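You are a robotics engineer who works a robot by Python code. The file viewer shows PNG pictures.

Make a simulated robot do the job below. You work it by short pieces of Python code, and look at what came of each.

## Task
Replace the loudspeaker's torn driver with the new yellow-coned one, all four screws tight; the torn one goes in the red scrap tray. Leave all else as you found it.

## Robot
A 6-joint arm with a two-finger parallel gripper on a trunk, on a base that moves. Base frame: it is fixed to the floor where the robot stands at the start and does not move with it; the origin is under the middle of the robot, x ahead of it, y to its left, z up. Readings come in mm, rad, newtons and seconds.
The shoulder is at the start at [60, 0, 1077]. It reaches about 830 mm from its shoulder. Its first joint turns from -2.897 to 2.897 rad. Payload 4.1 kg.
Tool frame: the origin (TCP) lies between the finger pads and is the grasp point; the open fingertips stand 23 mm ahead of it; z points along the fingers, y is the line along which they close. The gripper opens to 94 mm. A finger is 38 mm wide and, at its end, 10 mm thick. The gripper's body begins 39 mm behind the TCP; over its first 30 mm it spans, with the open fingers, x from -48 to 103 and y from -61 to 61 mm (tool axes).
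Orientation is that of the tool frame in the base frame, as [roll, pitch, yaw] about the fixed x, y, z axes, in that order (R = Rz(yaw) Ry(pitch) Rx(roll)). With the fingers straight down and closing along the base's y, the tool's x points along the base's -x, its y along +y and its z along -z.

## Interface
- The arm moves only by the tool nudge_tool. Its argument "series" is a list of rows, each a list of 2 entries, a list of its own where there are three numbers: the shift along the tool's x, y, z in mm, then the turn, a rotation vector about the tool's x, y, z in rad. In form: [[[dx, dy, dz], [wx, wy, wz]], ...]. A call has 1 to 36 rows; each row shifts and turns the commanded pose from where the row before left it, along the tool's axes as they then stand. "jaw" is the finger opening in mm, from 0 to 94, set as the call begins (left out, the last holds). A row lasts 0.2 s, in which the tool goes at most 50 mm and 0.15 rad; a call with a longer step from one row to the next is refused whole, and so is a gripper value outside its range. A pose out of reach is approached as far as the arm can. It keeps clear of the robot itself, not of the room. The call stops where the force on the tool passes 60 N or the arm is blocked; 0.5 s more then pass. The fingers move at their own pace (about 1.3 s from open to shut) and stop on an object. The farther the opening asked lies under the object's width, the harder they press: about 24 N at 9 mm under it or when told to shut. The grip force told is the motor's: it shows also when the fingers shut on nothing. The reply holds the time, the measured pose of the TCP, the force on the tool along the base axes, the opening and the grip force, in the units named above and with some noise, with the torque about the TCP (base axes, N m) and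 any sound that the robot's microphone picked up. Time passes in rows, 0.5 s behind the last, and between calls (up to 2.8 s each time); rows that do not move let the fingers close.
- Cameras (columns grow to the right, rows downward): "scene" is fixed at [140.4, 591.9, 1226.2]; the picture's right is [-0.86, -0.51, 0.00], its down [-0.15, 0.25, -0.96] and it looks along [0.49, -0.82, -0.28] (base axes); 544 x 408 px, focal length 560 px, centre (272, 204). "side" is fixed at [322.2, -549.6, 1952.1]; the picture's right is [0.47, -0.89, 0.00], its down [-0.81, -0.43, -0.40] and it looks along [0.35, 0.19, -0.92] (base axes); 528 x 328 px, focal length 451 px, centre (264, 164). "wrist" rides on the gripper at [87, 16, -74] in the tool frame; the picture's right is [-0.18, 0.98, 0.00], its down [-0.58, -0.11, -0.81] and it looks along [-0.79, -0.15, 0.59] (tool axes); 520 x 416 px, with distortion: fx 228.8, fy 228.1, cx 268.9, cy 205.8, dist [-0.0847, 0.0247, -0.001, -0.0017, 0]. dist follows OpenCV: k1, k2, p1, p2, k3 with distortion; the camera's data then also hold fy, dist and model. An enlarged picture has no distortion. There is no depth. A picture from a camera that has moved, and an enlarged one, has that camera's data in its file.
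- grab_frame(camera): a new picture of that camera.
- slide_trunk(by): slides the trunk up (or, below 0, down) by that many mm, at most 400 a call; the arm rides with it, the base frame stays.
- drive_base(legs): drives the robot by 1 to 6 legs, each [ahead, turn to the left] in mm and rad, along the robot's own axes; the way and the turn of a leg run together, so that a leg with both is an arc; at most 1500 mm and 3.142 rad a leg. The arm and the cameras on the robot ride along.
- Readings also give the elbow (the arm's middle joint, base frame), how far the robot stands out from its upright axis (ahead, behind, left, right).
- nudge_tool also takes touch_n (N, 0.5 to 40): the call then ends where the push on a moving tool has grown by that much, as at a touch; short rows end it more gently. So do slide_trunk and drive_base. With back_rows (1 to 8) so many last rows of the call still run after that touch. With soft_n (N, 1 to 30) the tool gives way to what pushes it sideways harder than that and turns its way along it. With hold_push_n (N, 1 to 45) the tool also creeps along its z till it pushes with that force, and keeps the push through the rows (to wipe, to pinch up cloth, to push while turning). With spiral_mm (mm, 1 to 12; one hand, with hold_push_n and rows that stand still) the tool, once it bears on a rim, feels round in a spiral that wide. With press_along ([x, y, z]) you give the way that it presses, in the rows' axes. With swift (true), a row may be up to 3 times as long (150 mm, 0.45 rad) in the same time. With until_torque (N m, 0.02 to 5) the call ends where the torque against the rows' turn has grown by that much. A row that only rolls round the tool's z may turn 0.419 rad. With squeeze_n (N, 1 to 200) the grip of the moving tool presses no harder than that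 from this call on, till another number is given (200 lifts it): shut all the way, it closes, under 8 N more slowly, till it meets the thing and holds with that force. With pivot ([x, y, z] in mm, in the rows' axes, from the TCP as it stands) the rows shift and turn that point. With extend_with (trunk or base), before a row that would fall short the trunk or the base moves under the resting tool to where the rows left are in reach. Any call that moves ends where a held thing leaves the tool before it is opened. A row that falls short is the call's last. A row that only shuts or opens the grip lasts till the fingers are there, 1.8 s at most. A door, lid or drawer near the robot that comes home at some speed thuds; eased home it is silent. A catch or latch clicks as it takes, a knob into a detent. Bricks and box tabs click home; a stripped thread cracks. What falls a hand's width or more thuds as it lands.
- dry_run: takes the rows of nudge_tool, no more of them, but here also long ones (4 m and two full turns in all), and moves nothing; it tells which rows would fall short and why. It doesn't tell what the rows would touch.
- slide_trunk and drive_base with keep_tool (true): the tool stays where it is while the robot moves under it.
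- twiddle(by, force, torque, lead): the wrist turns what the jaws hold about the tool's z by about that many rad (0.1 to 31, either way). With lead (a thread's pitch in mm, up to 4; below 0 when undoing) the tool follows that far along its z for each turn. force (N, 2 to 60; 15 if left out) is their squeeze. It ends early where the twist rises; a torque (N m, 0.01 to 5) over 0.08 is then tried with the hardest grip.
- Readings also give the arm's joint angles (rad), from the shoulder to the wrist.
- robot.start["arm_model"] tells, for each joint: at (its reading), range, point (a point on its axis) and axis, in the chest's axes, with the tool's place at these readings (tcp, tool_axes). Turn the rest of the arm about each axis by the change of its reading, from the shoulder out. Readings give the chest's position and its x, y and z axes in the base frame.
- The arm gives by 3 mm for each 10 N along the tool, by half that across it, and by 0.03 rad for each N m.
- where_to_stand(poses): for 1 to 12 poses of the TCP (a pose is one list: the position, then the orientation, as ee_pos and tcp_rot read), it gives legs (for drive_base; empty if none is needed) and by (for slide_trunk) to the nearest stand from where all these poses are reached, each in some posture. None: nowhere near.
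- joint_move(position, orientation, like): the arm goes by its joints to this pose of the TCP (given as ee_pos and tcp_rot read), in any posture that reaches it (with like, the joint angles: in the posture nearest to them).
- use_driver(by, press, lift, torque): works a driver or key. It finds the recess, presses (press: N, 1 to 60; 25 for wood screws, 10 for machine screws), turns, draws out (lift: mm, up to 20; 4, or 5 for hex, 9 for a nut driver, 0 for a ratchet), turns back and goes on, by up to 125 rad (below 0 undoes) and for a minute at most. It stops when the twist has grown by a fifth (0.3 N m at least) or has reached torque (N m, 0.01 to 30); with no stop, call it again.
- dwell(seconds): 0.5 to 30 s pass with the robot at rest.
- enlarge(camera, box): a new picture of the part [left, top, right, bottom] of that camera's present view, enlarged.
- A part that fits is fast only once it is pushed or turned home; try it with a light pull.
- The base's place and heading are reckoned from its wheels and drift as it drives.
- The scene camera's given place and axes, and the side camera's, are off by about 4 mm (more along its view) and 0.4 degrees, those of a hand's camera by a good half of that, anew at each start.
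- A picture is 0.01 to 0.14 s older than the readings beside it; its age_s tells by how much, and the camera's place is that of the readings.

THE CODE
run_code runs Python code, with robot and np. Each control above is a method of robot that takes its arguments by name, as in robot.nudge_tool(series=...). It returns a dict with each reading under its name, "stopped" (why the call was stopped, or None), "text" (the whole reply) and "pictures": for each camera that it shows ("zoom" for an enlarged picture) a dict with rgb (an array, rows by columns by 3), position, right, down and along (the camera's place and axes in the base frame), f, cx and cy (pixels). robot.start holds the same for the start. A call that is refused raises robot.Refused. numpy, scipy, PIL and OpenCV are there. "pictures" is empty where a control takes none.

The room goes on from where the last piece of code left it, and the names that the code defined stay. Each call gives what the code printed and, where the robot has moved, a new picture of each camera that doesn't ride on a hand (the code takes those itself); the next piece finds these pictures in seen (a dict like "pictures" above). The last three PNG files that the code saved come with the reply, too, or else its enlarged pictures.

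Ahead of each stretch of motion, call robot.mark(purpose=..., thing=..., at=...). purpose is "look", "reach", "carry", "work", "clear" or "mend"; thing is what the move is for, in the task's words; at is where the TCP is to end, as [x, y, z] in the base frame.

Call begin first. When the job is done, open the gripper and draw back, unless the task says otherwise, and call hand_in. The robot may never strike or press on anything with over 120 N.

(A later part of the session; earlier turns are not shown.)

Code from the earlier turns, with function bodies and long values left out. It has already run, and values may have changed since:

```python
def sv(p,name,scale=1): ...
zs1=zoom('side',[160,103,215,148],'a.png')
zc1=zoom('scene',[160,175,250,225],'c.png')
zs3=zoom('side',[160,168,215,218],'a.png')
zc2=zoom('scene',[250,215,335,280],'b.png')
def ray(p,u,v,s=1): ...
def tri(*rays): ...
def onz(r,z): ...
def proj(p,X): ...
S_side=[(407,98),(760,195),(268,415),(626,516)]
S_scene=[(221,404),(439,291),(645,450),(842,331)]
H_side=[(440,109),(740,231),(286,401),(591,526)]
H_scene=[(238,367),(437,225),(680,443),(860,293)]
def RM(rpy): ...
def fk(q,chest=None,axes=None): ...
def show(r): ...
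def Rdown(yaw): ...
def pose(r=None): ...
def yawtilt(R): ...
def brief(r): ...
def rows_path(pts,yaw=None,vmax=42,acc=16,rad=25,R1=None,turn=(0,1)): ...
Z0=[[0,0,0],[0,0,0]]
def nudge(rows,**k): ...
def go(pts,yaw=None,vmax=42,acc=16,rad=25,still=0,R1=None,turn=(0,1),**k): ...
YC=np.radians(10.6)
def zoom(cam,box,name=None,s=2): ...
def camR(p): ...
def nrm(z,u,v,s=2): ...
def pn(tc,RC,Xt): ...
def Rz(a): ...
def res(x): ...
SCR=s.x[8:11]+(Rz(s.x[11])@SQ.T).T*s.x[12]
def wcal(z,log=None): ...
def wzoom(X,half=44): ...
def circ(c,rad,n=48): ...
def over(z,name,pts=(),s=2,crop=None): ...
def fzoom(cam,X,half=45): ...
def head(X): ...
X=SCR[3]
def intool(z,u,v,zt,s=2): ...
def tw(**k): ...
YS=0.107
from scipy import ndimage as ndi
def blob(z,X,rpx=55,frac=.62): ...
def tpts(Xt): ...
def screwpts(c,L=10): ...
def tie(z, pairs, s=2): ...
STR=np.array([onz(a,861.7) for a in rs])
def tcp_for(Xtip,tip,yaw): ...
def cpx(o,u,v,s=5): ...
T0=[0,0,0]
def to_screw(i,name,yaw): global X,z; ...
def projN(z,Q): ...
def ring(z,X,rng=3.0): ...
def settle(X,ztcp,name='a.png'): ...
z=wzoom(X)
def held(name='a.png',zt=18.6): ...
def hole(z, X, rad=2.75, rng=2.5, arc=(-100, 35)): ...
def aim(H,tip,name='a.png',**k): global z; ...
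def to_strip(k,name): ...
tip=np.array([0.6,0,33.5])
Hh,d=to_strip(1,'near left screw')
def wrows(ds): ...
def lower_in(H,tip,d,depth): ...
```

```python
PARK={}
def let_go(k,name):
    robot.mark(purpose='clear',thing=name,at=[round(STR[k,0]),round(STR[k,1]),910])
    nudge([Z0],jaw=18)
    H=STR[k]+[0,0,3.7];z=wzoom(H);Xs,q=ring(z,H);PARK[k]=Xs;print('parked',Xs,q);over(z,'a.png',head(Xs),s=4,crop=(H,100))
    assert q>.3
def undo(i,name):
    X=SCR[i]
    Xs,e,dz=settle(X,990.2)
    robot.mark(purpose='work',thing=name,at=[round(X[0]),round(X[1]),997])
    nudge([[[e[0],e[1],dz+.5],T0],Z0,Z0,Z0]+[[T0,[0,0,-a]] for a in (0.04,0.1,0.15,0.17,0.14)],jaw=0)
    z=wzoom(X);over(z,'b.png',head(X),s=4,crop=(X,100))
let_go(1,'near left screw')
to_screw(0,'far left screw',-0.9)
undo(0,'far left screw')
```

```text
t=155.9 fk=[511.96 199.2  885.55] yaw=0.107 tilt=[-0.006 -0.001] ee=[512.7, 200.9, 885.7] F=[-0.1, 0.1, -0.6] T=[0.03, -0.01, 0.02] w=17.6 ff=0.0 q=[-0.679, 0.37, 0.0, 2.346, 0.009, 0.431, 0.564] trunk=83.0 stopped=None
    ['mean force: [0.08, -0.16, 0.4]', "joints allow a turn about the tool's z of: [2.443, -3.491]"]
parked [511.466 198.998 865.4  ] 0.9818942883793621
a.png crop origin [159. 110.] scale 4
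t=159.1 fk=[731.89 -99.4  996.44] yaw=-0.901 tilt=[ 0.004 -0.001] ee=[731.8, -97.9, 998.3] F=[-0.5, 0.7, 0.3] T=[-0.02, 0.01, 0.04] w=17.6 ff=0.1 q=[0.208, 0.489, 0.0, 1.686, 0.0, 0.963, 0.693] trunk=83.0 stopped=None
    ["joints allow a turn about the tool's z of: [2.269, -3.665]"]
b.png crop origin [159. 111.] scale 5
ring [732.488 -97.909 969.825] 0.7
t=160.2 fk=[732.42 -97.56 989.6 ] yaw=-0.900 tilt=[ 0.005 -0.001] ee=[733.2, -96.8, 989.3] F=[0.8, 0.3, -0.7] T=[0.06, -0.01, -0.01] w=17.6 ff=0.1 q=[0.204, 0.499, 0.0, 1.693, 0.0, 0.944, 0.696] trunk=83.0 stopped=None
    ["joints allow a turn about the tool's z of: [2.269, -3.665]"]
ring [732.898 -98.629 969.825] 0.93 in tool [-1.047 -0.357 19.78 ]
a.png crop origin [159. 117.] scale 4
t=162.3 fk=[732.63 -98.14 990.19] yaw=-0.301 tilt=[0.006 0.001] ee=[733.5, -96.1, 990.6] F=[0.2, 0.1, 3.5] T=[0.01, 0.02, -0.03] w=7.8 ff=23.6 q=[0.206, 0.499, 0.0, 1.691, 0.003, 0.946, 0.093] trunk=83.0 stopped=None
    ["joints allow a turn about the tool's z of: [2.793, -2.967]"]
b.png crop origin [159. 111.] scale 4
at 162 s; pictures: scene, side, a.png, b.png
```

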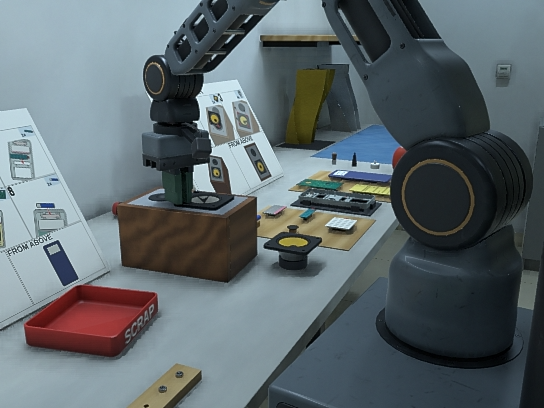

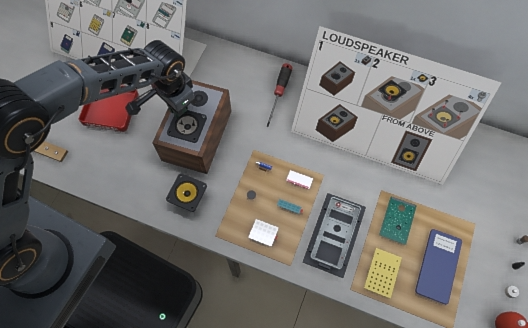

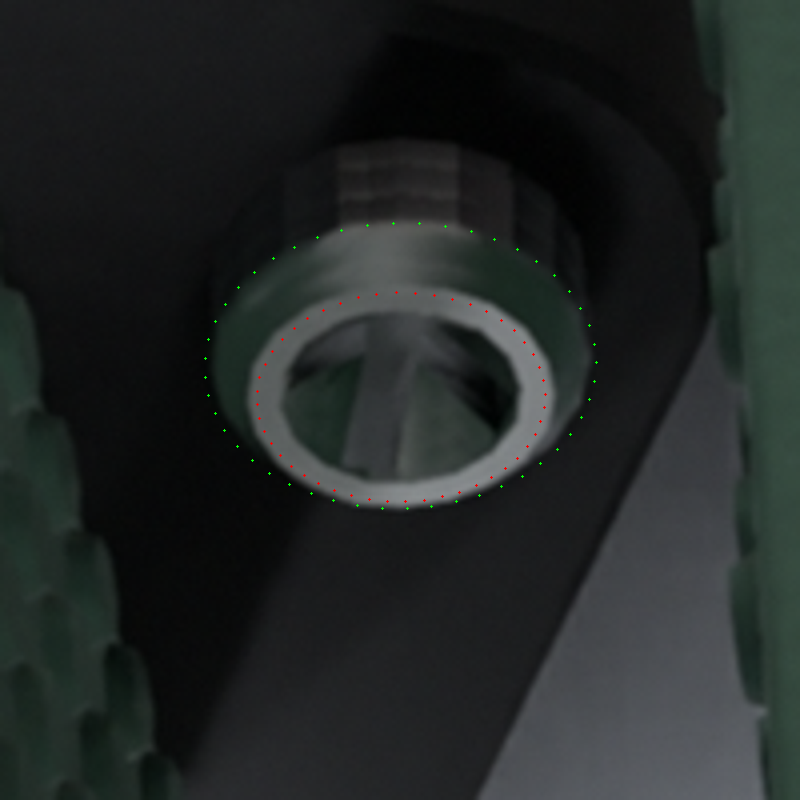

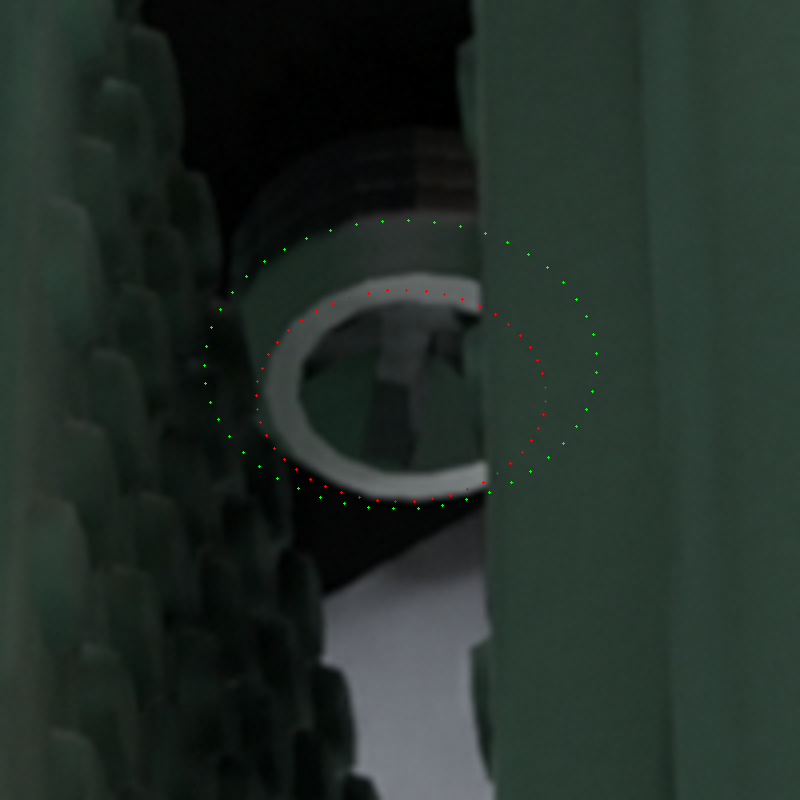

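```python
r=tw(by=-31,force=15,lead=-0.8)
c=held(zt=19.5)
over(fzoom('scene',X+[0,0,5]),'b.png')
```

```text
t=214.0 fk=[733.26 -97.54 997.95] yaw=2.339 tilt=[-0.016 -0.001] ee=[734.5, -96.1, 997.5] F=[-0.1, 0.7, 0.1] T=[-0.03, 0.01, -0.04] w=7.8 ff=18.5 q=[0.202, 0.499, 0.0, 1.665, -0.005, 0.993, -2.538] trunk=83.0 stopped=it has come off its thread and is still held
    ['fingers rolled: -24.609', 'strokes: 9', 'stopped: it has come off its thread and is still held']
head in tool [ 1.275  0.134 19.489] 0.37
a.png crop origin [159. 111.] scale 4
at 214 s; pictures: scene, side, a.png, b.png
```

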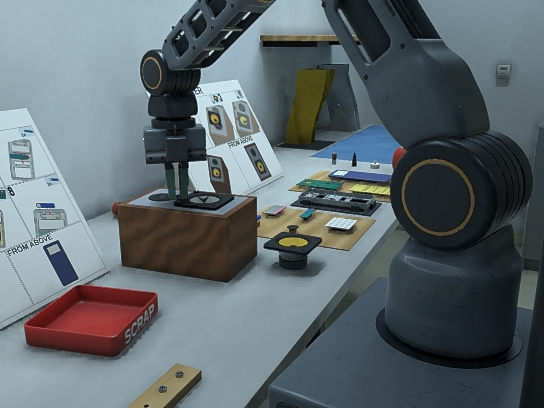

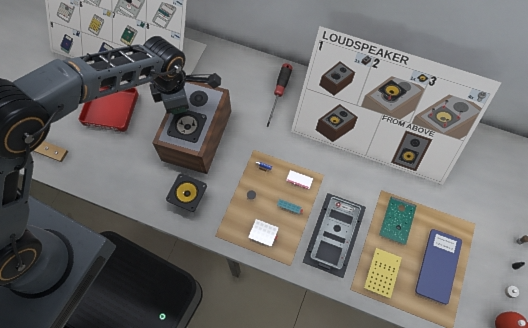

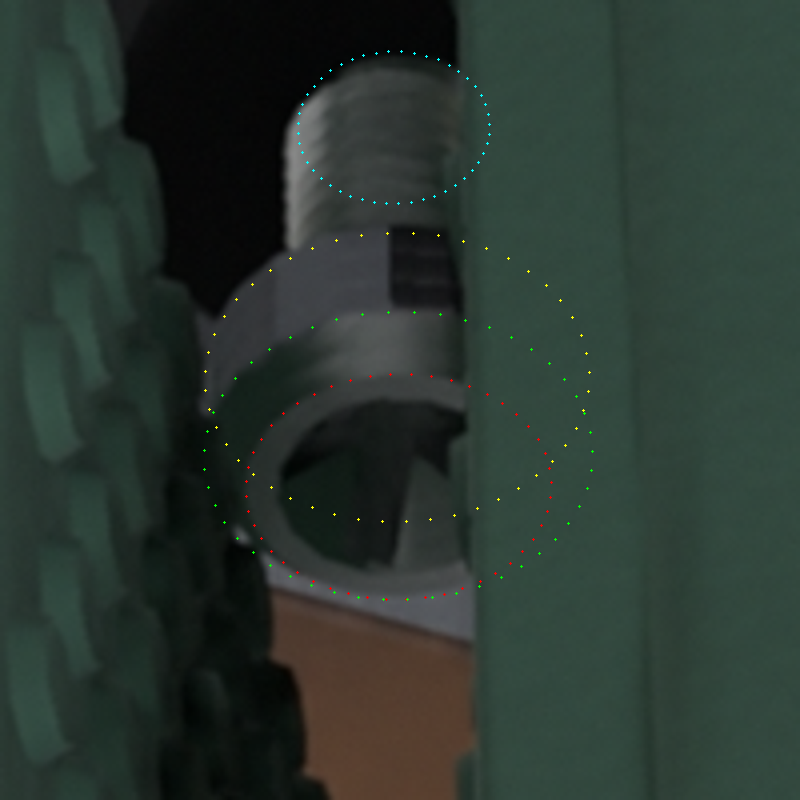

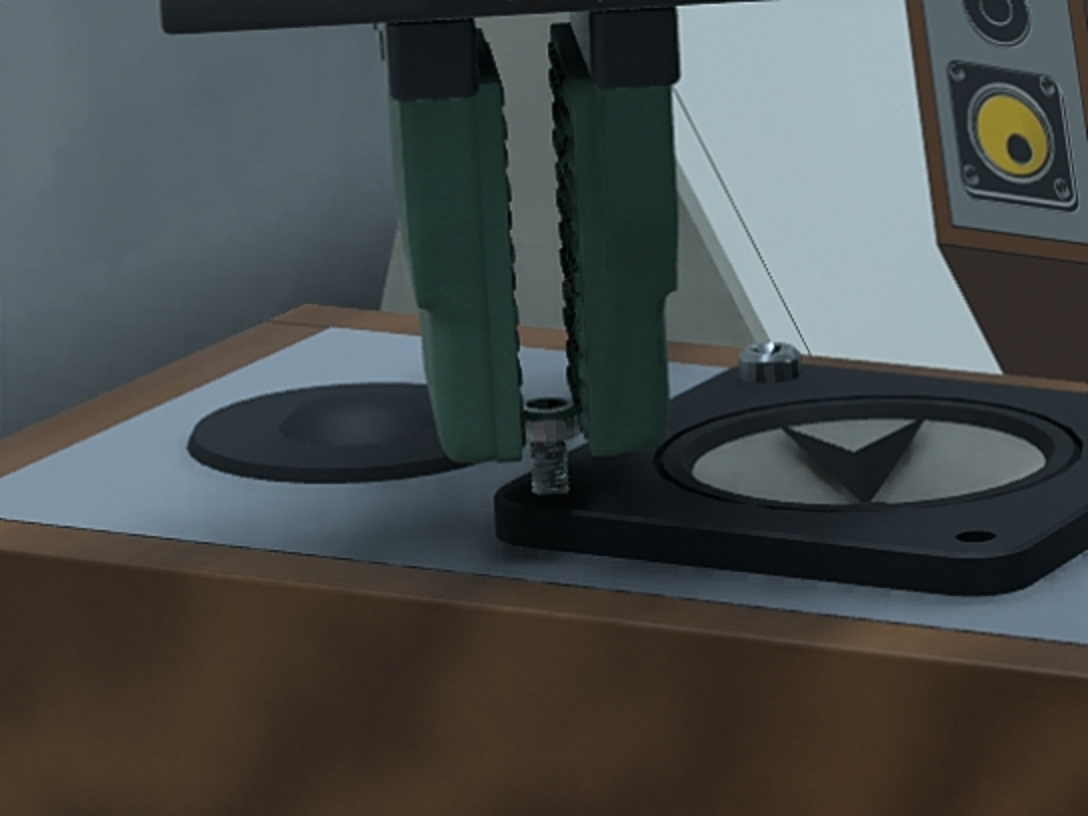

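```python
tip=np.array([0.5,0,33.8])
Hh,d=to_strip(2,'far left screw')
c=held('c.png',zt=20.1)
r=lower_in(STR[2],tip,d,9.0)
```

```text
t=218.7 fk=[509.94 228.7  901.71] yaw=0.104 tilt=[0.002 0.   ] ee=[509.4, 230.4, 902.2] F=[-0.4, 0.1, -0.5] T=[0.02, 0.01, 0.04] w=7.8 ff=18.2 q=[-0.754, 0.353, 0.0, 2.288, -0.003, 0.499, 0.653] trunk=83.0 stopped=None
    ["joints allow a turn about the tool's z of: [2.269, -3.665]"]
hole [508.216 228.415 861.7  ] 0.44 tip->hole [-1.299 -0.234 -6.208]
a.png crop origin [150. 115.] scale 4
head in tool [ 0.649 -0.053 20.099] 0.49
c.png crop origin [159. 111.] scale 4
t=219.3 fk=[507.72 228.91 898.6 ] yaw=0.106 tilt=[ 0.001 -0.001] ee=[507.4, 231.1, 900.8] F=[-0.5, 0.0, -0.3] T=[-0.03, -0.01, 0.01] w=7.8 ff=18.8 q=[-0.759, 0.36, 0.0, 2.292, -0.003, 0.49, 0.656] trunk=83.0 stopped=None
    ["joints allow a turn about the tool's z of: [2.269, -3.665]"]
hole [507.316 228.155 861.7  ] 0.45 tip->hole [ 0.069 -0.663 -3.097]
a.png crop origin [149. 115.] scale 4
t=222.0 fk=[508.13 227.95 886.39] yaw=0.105 tilt=[ 0.001 -0.001] ee=[507.8, 229.3, 887.1] F=[0.1, -0.2, -0.7] T=[0.0, -0.02, -0.01] w=7.8 ff=18.4 q=[-0.756, 0.396, 0.0, 2.293, -0.003, 0.452, 0.654] trunk=83.0 stopped=None
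    ["joints allow a turn about the tool's z of: [2.269, -3.665]"]
b.png crop origin [149. 108.] scale 4
tip depth 9.112731075447641
at 222 s; pictures: scene, side, c.png, a.png, b.png
```

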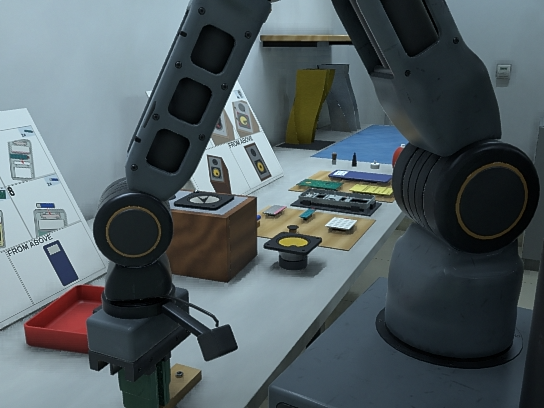

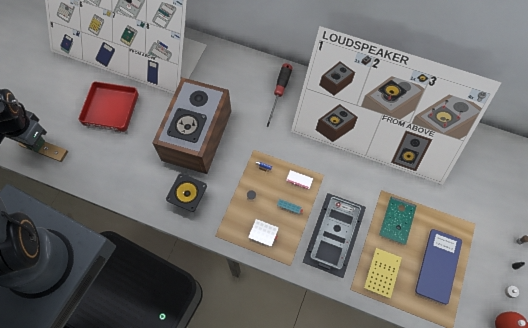

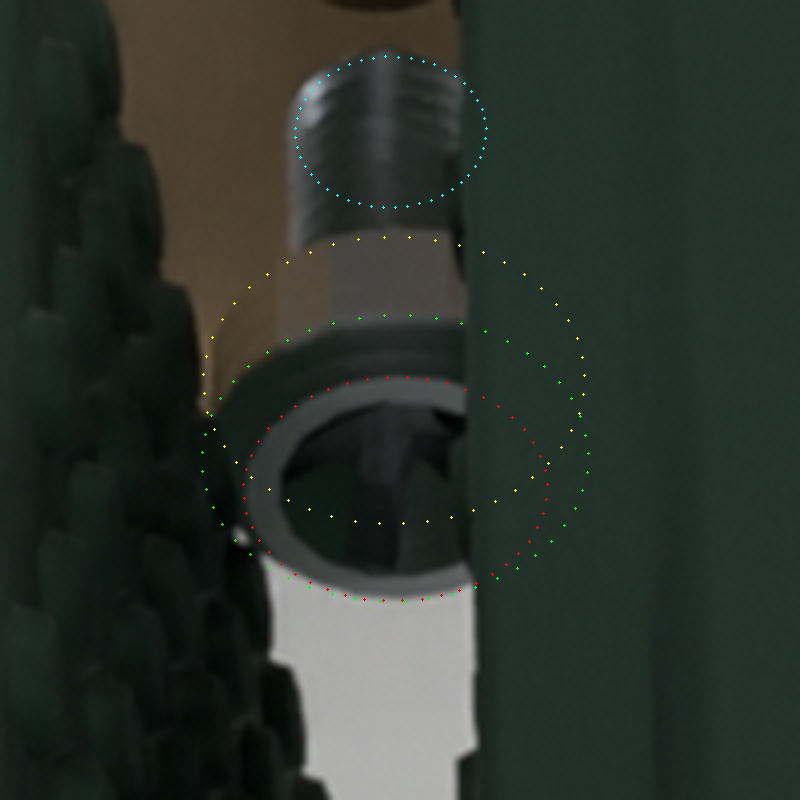

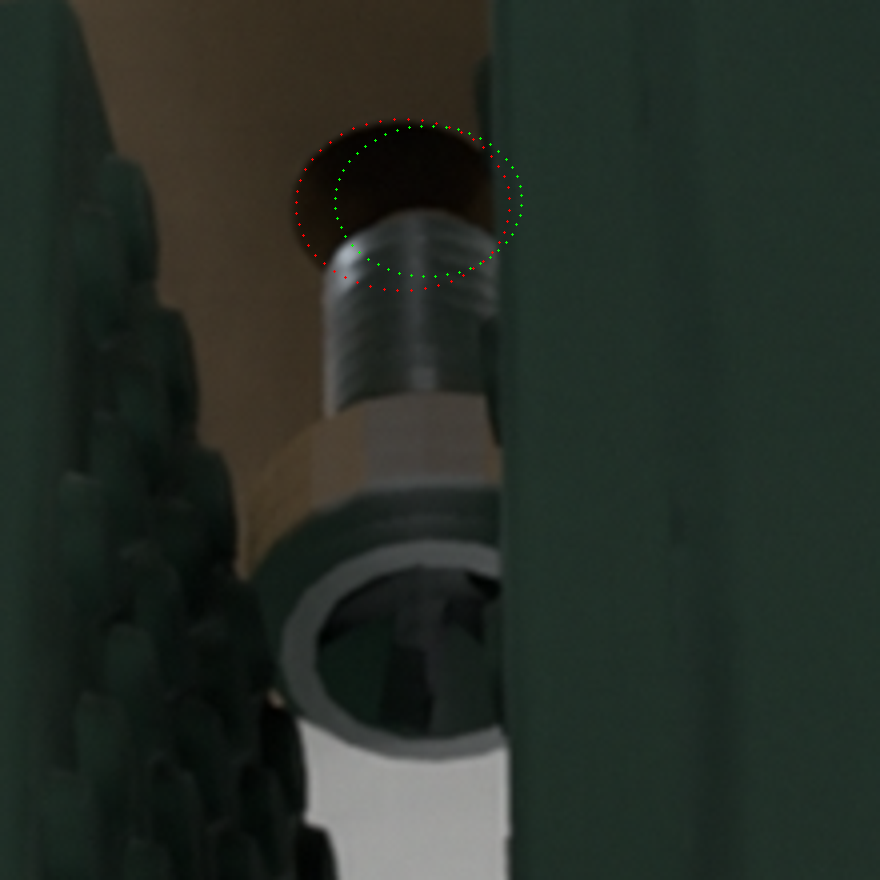

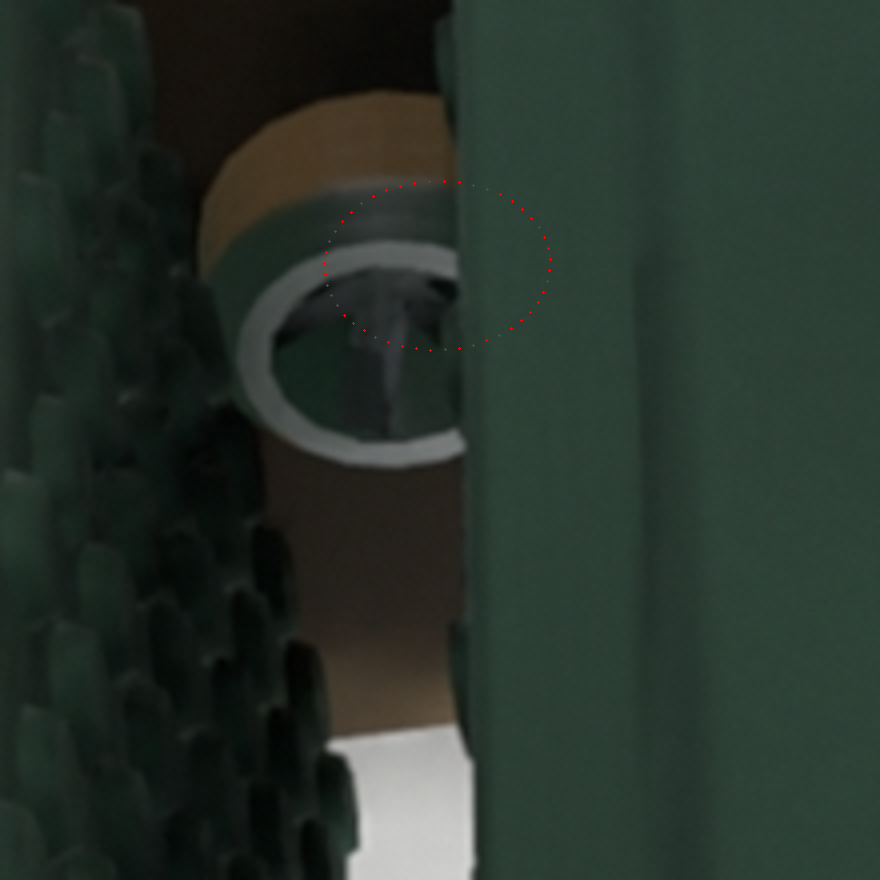

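```python
let_go(2,'far left screw')
to_screw(1,'far right screw',-1.0)
undo(1,'far right screw')
```

```text
t=222.8 fk=[508.13 227.95 886.39] yaw=0.105 tilt=[ 0.001 -0.001] ee=[507.7, 229.4, 887.0] F=[0.4, -0.8, 0.9] T=[-0.01, 0.03, -0.03] w=17.5 ff=0.1 q=[-0.756, 0.396, 0.0, 2.293, -0.003, 0.452, 0.654] trunk=83.0 stopped=None
    ['mean force: [0.1, -0.02, -0.07]', "joints allow a turn about the tool's z of: [2.269, -3.665]"]
parked [508.056 227.945 865.4  ] 0.9846337591919312
a.png crop origin [159. 111.] scale 4
t=226.5 fk=[ 745.64 -163.34  993.82] yaw=-0.996 tilt=[-0.006  0.002] ee=[746.8, -162.9, 993.7] F=[-0.4, -0.6, 0.5] T=[-0.01, -0.02, -0.02] w=17.5 ff=0.0 q=[0.326, 0.585, 0.0, 1.538, 0.0, 1.025, 0.67] trunk=83.0 stopped=None
    ["joints allow a turn about the tool's z of: [2.269, -3.665]"]
b.png crop origin [159. 111.] scale 5
ring [ 744.534 -160.283  969.825] 0.78
t=227.4 fk=[ 743.98 -159.8   989.85] yaw=-0.999 tilt=[ 0.007 -0.001] ee=[744.2, -156.4, 989.6] F=[-0.3, 0.0, 0.3] T=[0.03, 0.01, 0.02] w=17.5 ff=0.0 q=[0.321, 0.576, 0.0, 1.566, 0.002, 0.993, 0.677] trunk=83.0 stopped=None
    ["joints allow a turn about the tool's z of: [2.269, -3.665]"]
ring [ 744.464 -160.923  969.825] 0.93 in tool [-1.118 -0.313 20.032]
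a.png crop origin [156. 115.] scale 4
t=229.6 fk=[ 744.21 -159.91  990.06] yaw=-0.400 tilt=[ 0.002 -0.005] ee=[744.8, -159.4, 990.2] F=[-1.6, -3.2, 0.5] T=[-0.04, 0.01, 0.01] w=7.4 ff=24.4 q=[0.319, 0.578, 0.0, 1.562, -0.005, 0.998, 0.084] trunk=83.0 stopped=None
    ["joints allow a turn about the tool's z of: [2.793, -2.967]"]
b.png crop origin [159. 111.] scale 4
at 230 s; pictures: scene, side, a.png, b.png
```

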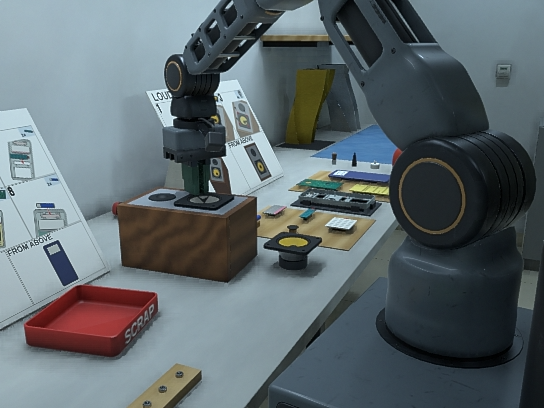

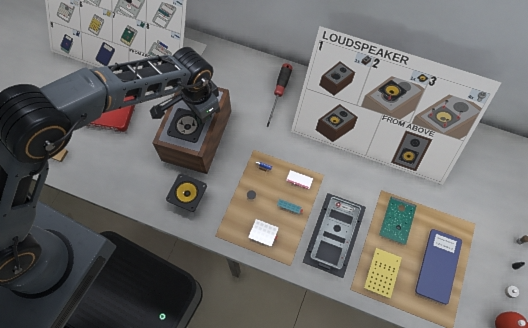

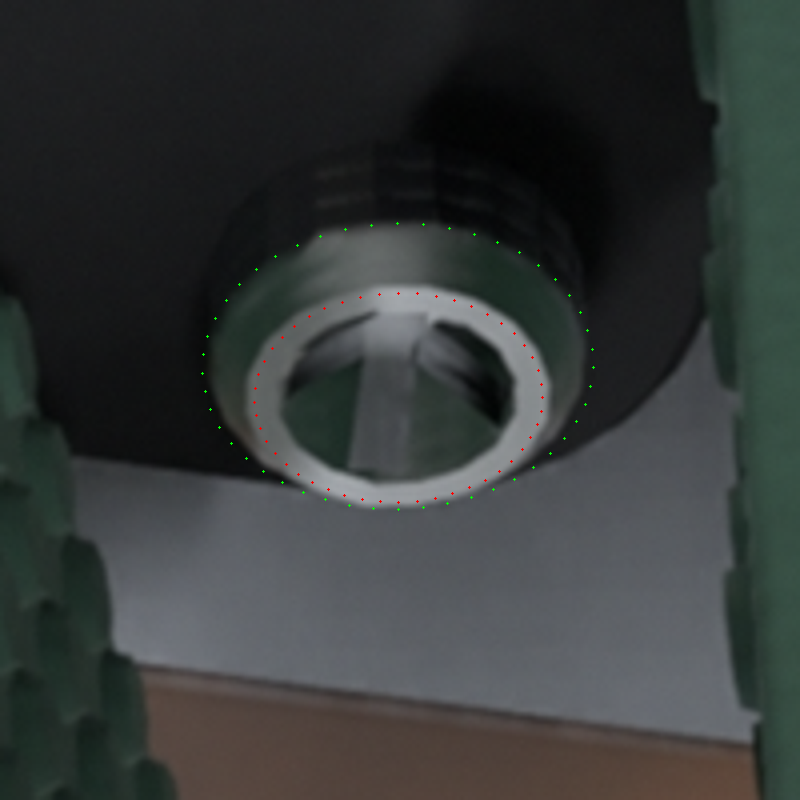

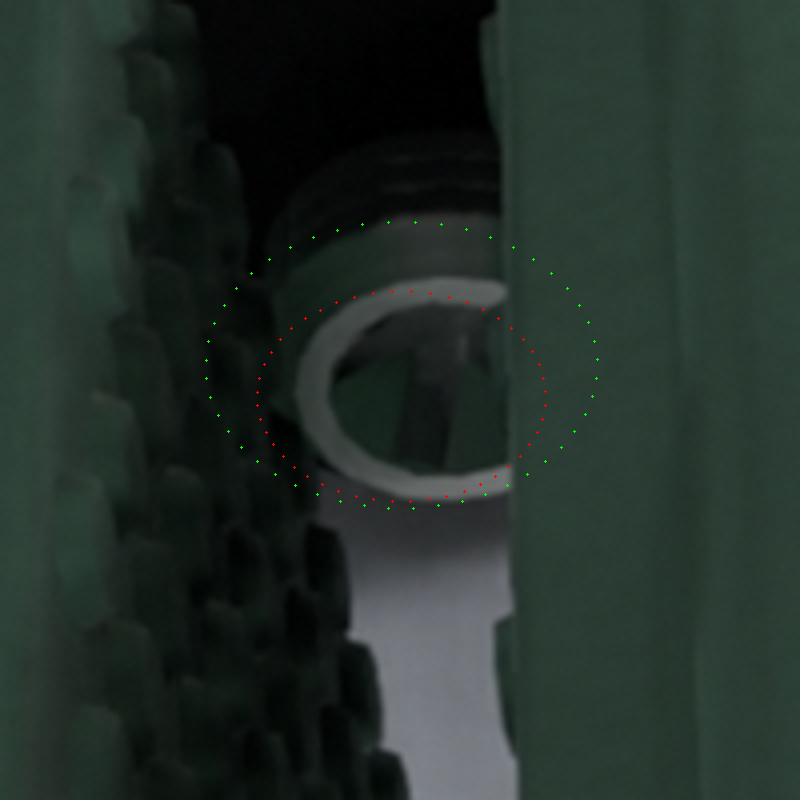

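```python
r=tw(by=-31,force=15,lead=-0.8)
c=held(zt=20)
over(fzoom('scene',X+[0,0,5]),'b.png')
```

```text
t=288.1 fk=[ 744.9  -161.12  998.4 ] yaw=2.263 tilt=[-0.006  0.01 ] ee=[746.5, -159.1, 997.5] F=[0.6, 0.4, -0.2] T=[0.0, 0.01, -0.01] w=7.9 ff=18.5 q=[0.325, 0.576, 0.0, 1.538, 0.009, 1.037, -2.592] trunk=83.0 stopped=it has come off its thread and is still held
    ['fingers rolled: -27.751', 'strokes: 10', 'stopped: it has come off its thread and is still held']
head in tool [ 0.693  0.041 19.992] 0.45
a.png crop origin [159. 111.] scale 4
at 288 s; pictures: scene, side, a.png, b.png
```

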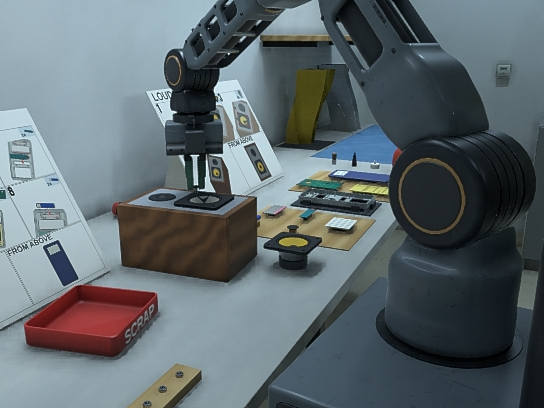

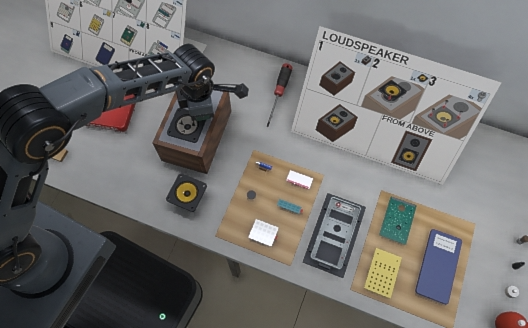

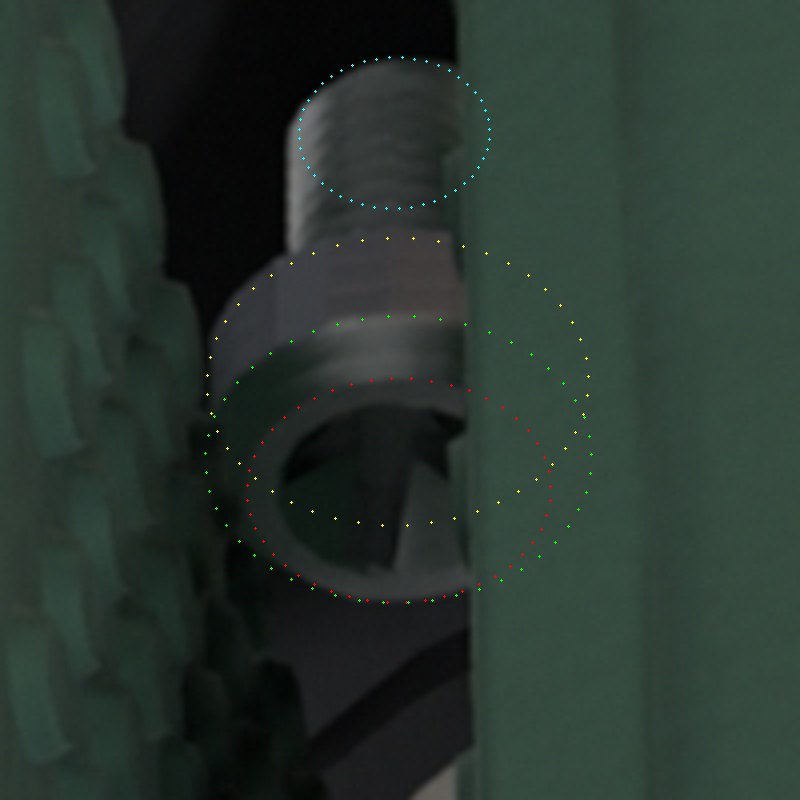

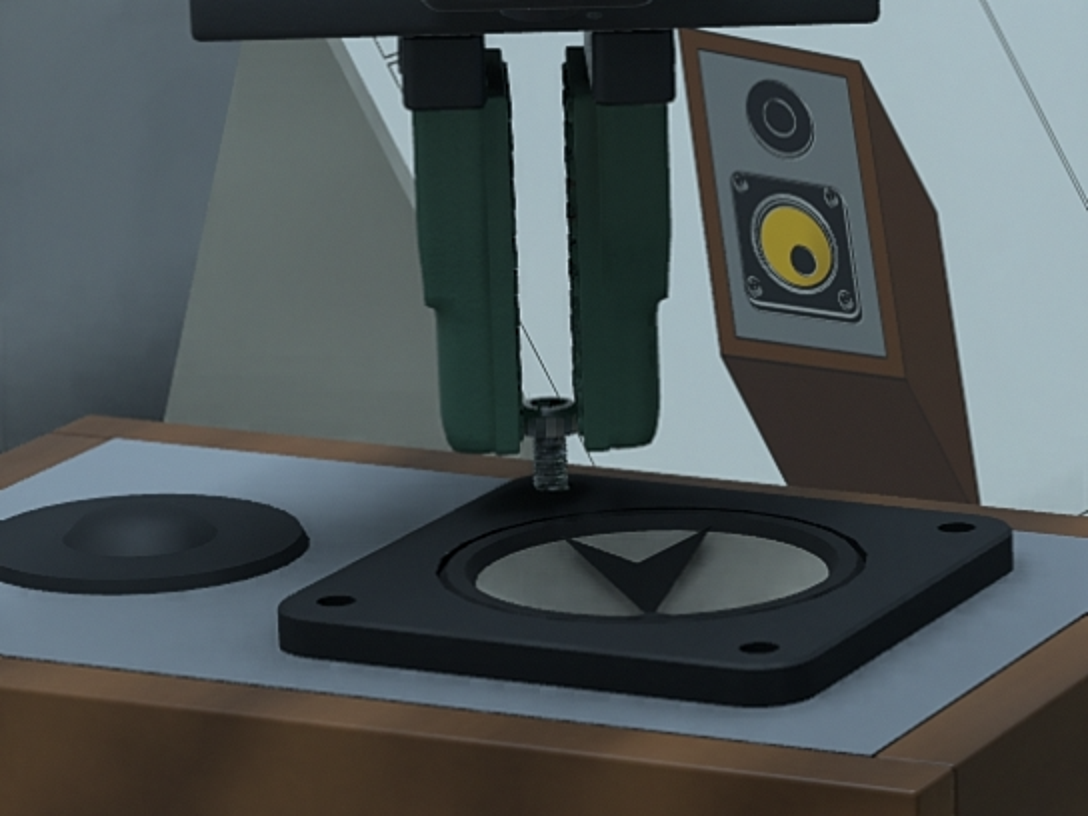

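```python
tip=np.array([0.55,0,33.8])
Hh,d=to_strip(3,'far right screw')
c=held('c.png',zt=20.1)
r=lower_in(STR[3],tip,d,9.0)
```

```text
t=292.6 fk=[505.81 256.83 901.94] yaw=0.110 tilt=[-0.001 -0.002] ee=[505.3, 260.1, 900.6] F=[-0.2, 0.6, 0.0] T=[0.0, 0.02, -0.02] w=7.9 ff=18.7 q=[-0.82, 0.389, 0.0, 2.224, -0.002, 0.531, 0.712] trunk=83.0 stopped=None
    ["joints allow a turn about the tool's z of: [2.269, -3.665]"]
hole [505.425 257.617 861.7  ] 0.4 tip->hole [ 0.193  0.93  -6.443]
a.png crop origin [149. 115.] scale 4
head in tool [ 0.499 -0.056 20.101] 0.48
c.png crop origin [159. 111.] scale 4
t=293.4 fk=[506.53 258.65 898.19] yaw=0.110 tilt=[-0.    -0.002] ee=[506.6, 261.6, 898.0] F=[0.4, -0.1, 0.7] T=[0.0, 0.0, 0.0] w=7.9 ff=18.8 q=[-0.822, 0.403, 0.0, 2.218, -0.002, 0.522, 0.714] trunk=83.0 stopped=None
    ["joints allow a turn about the tool's z of: [2.269, -3.665]"]
hole [505.725 258.157 861.7  ] 0.45 tip->hole [-0.254 -0.375 -2.688]
a.png crop origin [149. 115.] scale 4
t=296.1 fk=[506.39 258.51 887.55] yaw=0.110 tilt=[-0.    -0.002] ee=[505.8, 259.6, 887.3] F=[0.2, 0.4, -0.5] T=[-0.03, -0.02, 0.02] w=7.9 ff=18.4 q=[-0.822, 0.433, 0.0, 2.218, -0.002, 0.492, 0.714] trunk=83.0 stopped=None
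    ["joints allow a turn about the tool's z of: [2.269, -3.665]"]
b.png crop origin [149. 108.] scale 4
tip depth 7.9515417711436385
at 296 s; pictures: scene, side, c.png, a.png, b.png
```

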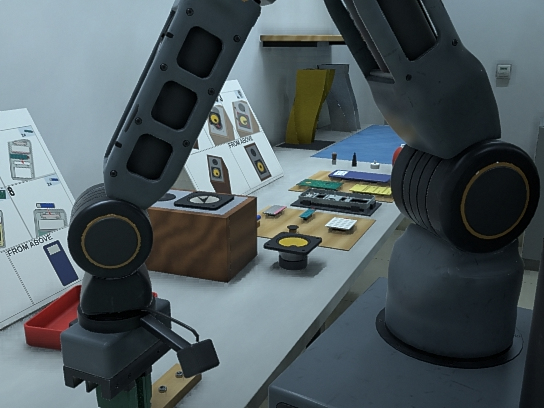

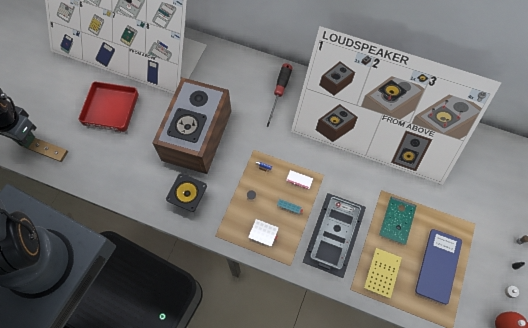

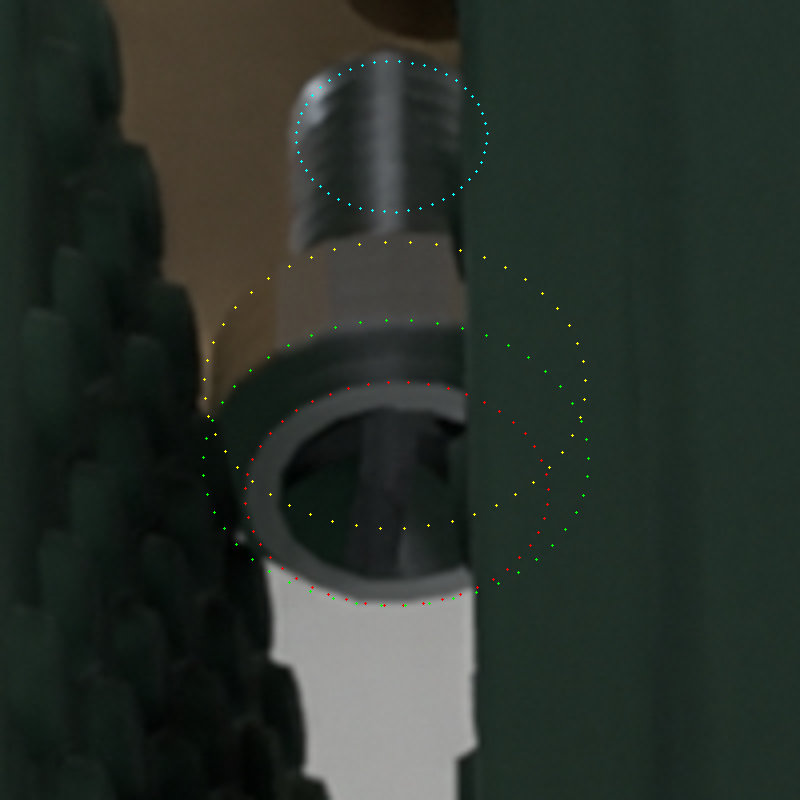

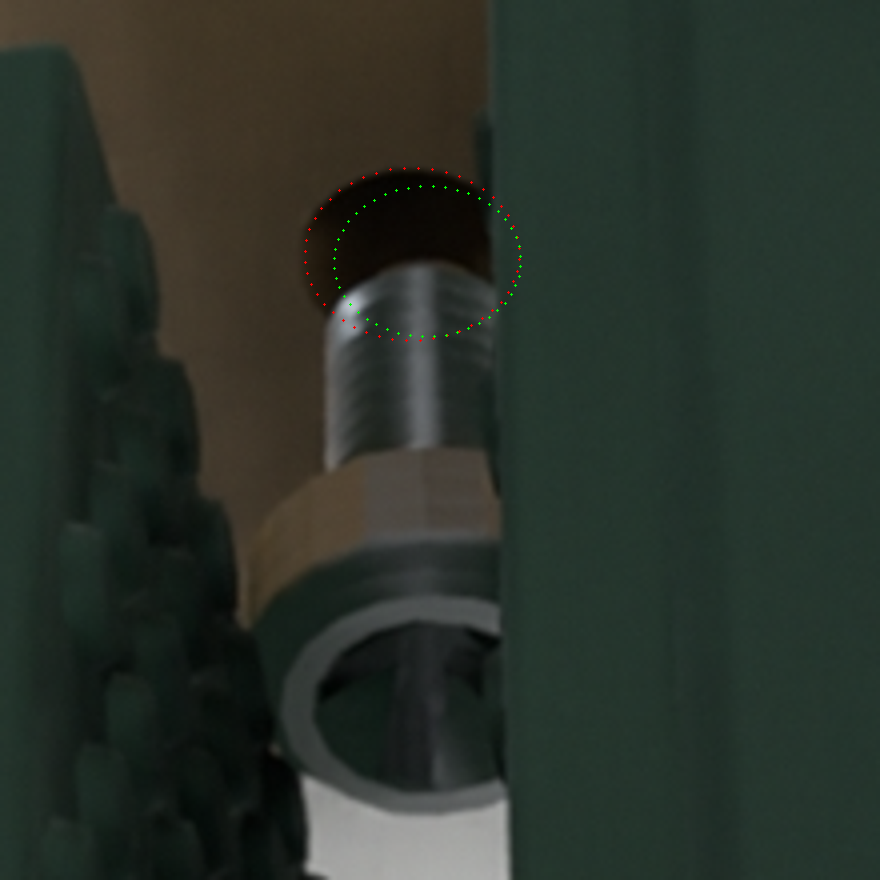

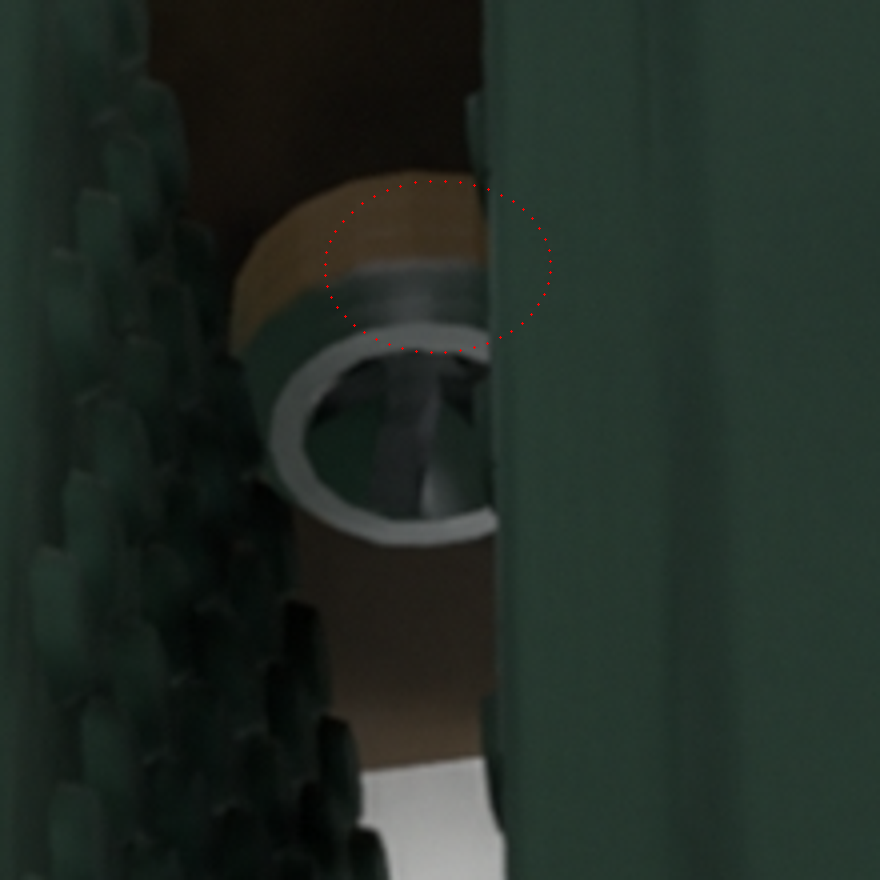

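```python
ztr1=zoom('side',[70,72,150,140],'c.png');ztr2=zoom('scene',[15,270,170,365])
let_go(3,'far right screw')
p,R=pose();go([p+[0,0,25]],acc=25)
C0=SCR.mean(0)+[0,.4,0]
robot.mark(purpose='reach',thing='torn driver',at=[707,-136,984])
r=go([[585,90,1030],[C0[0],C0[1],1030],[C0[0],C0[1],998]],yaw=YC,jaw=94,rad=30)
HOL=SCR-[0,-.4,3.8]
z=wzoom(C0-[0,0,4],half=90);over(z,'b.png',[circ(h,2.75,24) for h in HOL])
```

```text
t=296.9 fk=[505.87 258.99 887.55] yaw=0.112 tilt=[-0.    -0.002] ee=[505.8, 259.7, 887.2] F=[-0.1, -0.3, 0.3] T=[-0.01, 0.02, -0.03] w=17.8 ff=0.1 q=[-0.824, 0.433, 0.0, 2.218, -0.002, 0.492, 0.714] trunk=83.0 stopped=None
    ['mean force: [0.03, 0.06, 0.29]', "joints allow a turn about the tool's z of: [2.269, -3.665]"]
parked [505.955 258.797 865.4  ] 0.9482547387851344
a.png crop origin [159. 111.] scale 4
t=298.0 fk=[506.1  259.21 912.37] yaw=0.110 tilt=[ 0.001 -0.   ] ee=[504.4, 260.2, 911.7] F=[-0.6, -0.6, 0.2] T=[-0.01, 0.01, 0.02] w=17.8 ff=0.1 q=[-0.824, 0.363, 0.0, 2.218, -0.002, 0.56, 0.716] trunk=83.0 stopped=None
    ["joints allow a turn about the tool's z of: [2.269, -3.665]"]
t=301.4 fk=[ 704.98 -135.24  997.87] yaw=0.186 tilt=[-0.003  0.005] ee=[706.3, -133.9, 998.2] F=[-0.5, 0.1, 0.2] T=[-0.02, 0.03, -0.04] w=93.7 ff=0.0 q=[0.298, 0.443, 0.0, 1.754, 0.005, 0.949, -0.487] trunk=83.0 stopped=None
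    ["joints allow a turn about the tool's z of: [3.491, -2.443]"]
at 301 s; pictures: scene, side, c.png, a.png, b.png
```

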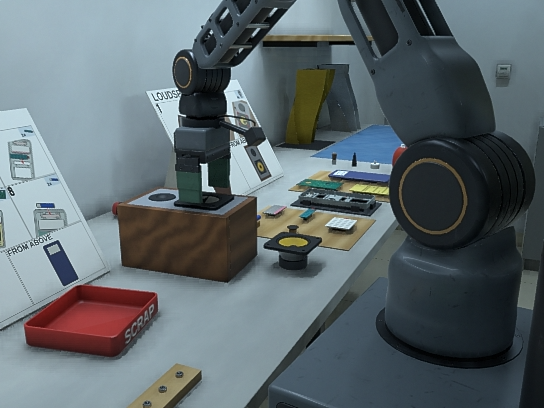

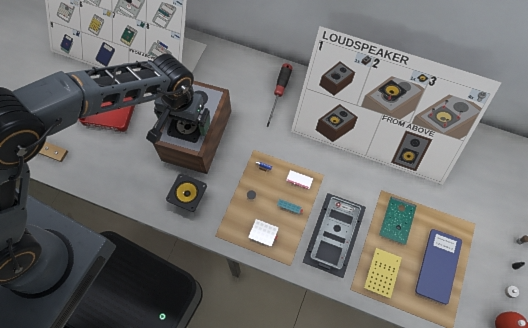

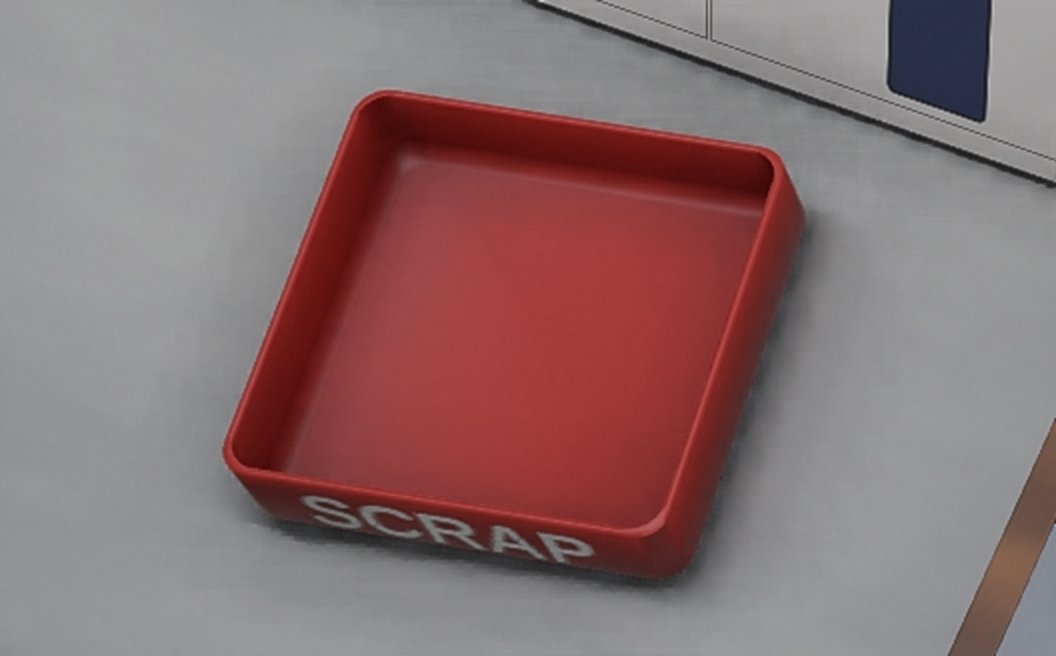

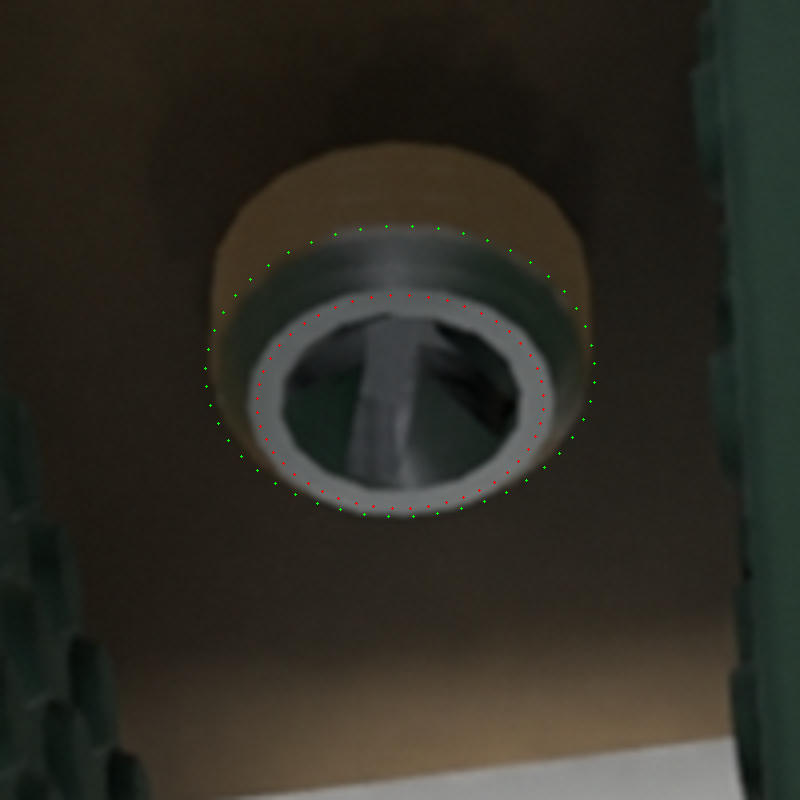

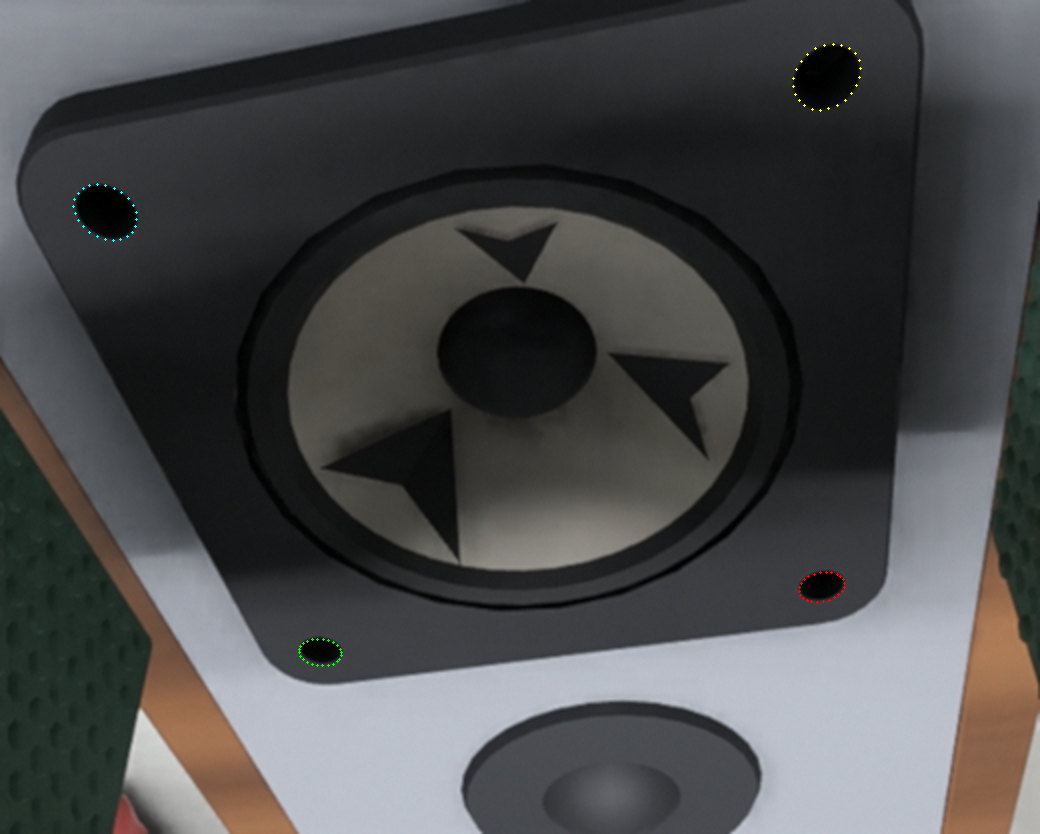

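```python
zs1t=tie(zs1,[(SCR[i]+[0,.4,0],S_side[i]) for i in range(4)]);zc1t=tie(zc1,[(SCR[i]+[0,.4,0],S_scene[i]) for i in range(4)])
def fix(z):
    t=zs1t if z['position'][2]>1500 else zc1t;q=dict(z);q.update(right=t['right'],down=t['down'],along=t['along']);return q
TRc=np.array([onz(ray(fix(ztr1),*uv,2),878) for uv in [(216,470),(662,542),(787,150),(366,86)]]);print(TRc,TRc.mean(0))
NEW=np.array([tri(ray(fix(zs3),*a,2),ray(fix(zc2),*b,2))[0] for a,b in zip(H_side,H_scene)]);print(NEW,NEW.mean(0))
r=go([[C0[0]-.4,C0[1],984.4]],yaw=YC,acc=6)
r=nudge([Z0],jaw=0)
zref=wzoom(C0-[12,0,4],half=150);over(zref,'a.png',[circ(h,2.75,24) for h in HOL])
over(fzoom('scene',C0+[0,0,0],55),'b.png')
```

```text
tie [-2.759  3.079] [ 0.5  0.5 -1.2 -0.   0.7 -0.1 -0.  -0.5]
tie [ 2.658 -1.428] [ 1.3  0.2  0.6  0.1 -0.8 -0.4 -1.1  0.1]
[[614.161 169.286 878.   ]
 [653.436  45.559 878.   ]
 [776.712  87.09  878.   ]
 [737.825 208.27  878.   ]] [695.533 127.551 878.   ]
[[ 601.68  -169.011  893.361]
 [ 607.068 -232.94   893.278]
 [ 537.573 -174.659  893.227]
 [ 543.073 -238.487  893.213]] [ 572.348 -203.774  893.27 ]
t=302.3 fk=[ 707.78 -136.66  982.85] yaw=0.184 tilt=[ 0.001 -0.002] ee=[708.1, -136.0, 983.2] F=[-0.9, 0.3, 0.8] T=[0.01, 0.02, -0.01] w=93.7 ff=0.0 q=[0.297, 0.473, 0.0, 1.758, -0.002, 0.909, -0.48] trunk=83.0 stopped=None
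    ["joints allow a turn about the tool's z of: [3.491, -2.443]"]
t=303.5 fk=[ 708.22 -135.83  982.85] yaw=0.186 tilt=[ 0.002 -0.002] ee=[708.2, -135.7, 983.2] F=[0.1, -0.3, 0.7] T=[0.07, 0.07, -0.02] w=79.8 ff=23.7 q=[0.295, 0.473, 0.0, 1.758, -0.002, 0.908, -0.48] trunk=83.0 stopped=None
    ['mean force: [-0.03, -0.22, 0.24]', "joints allow a turn about the tool's z of: [3.491, -2.443]"]
at 304 s; pictures: scene, side, a.png, b.png
```

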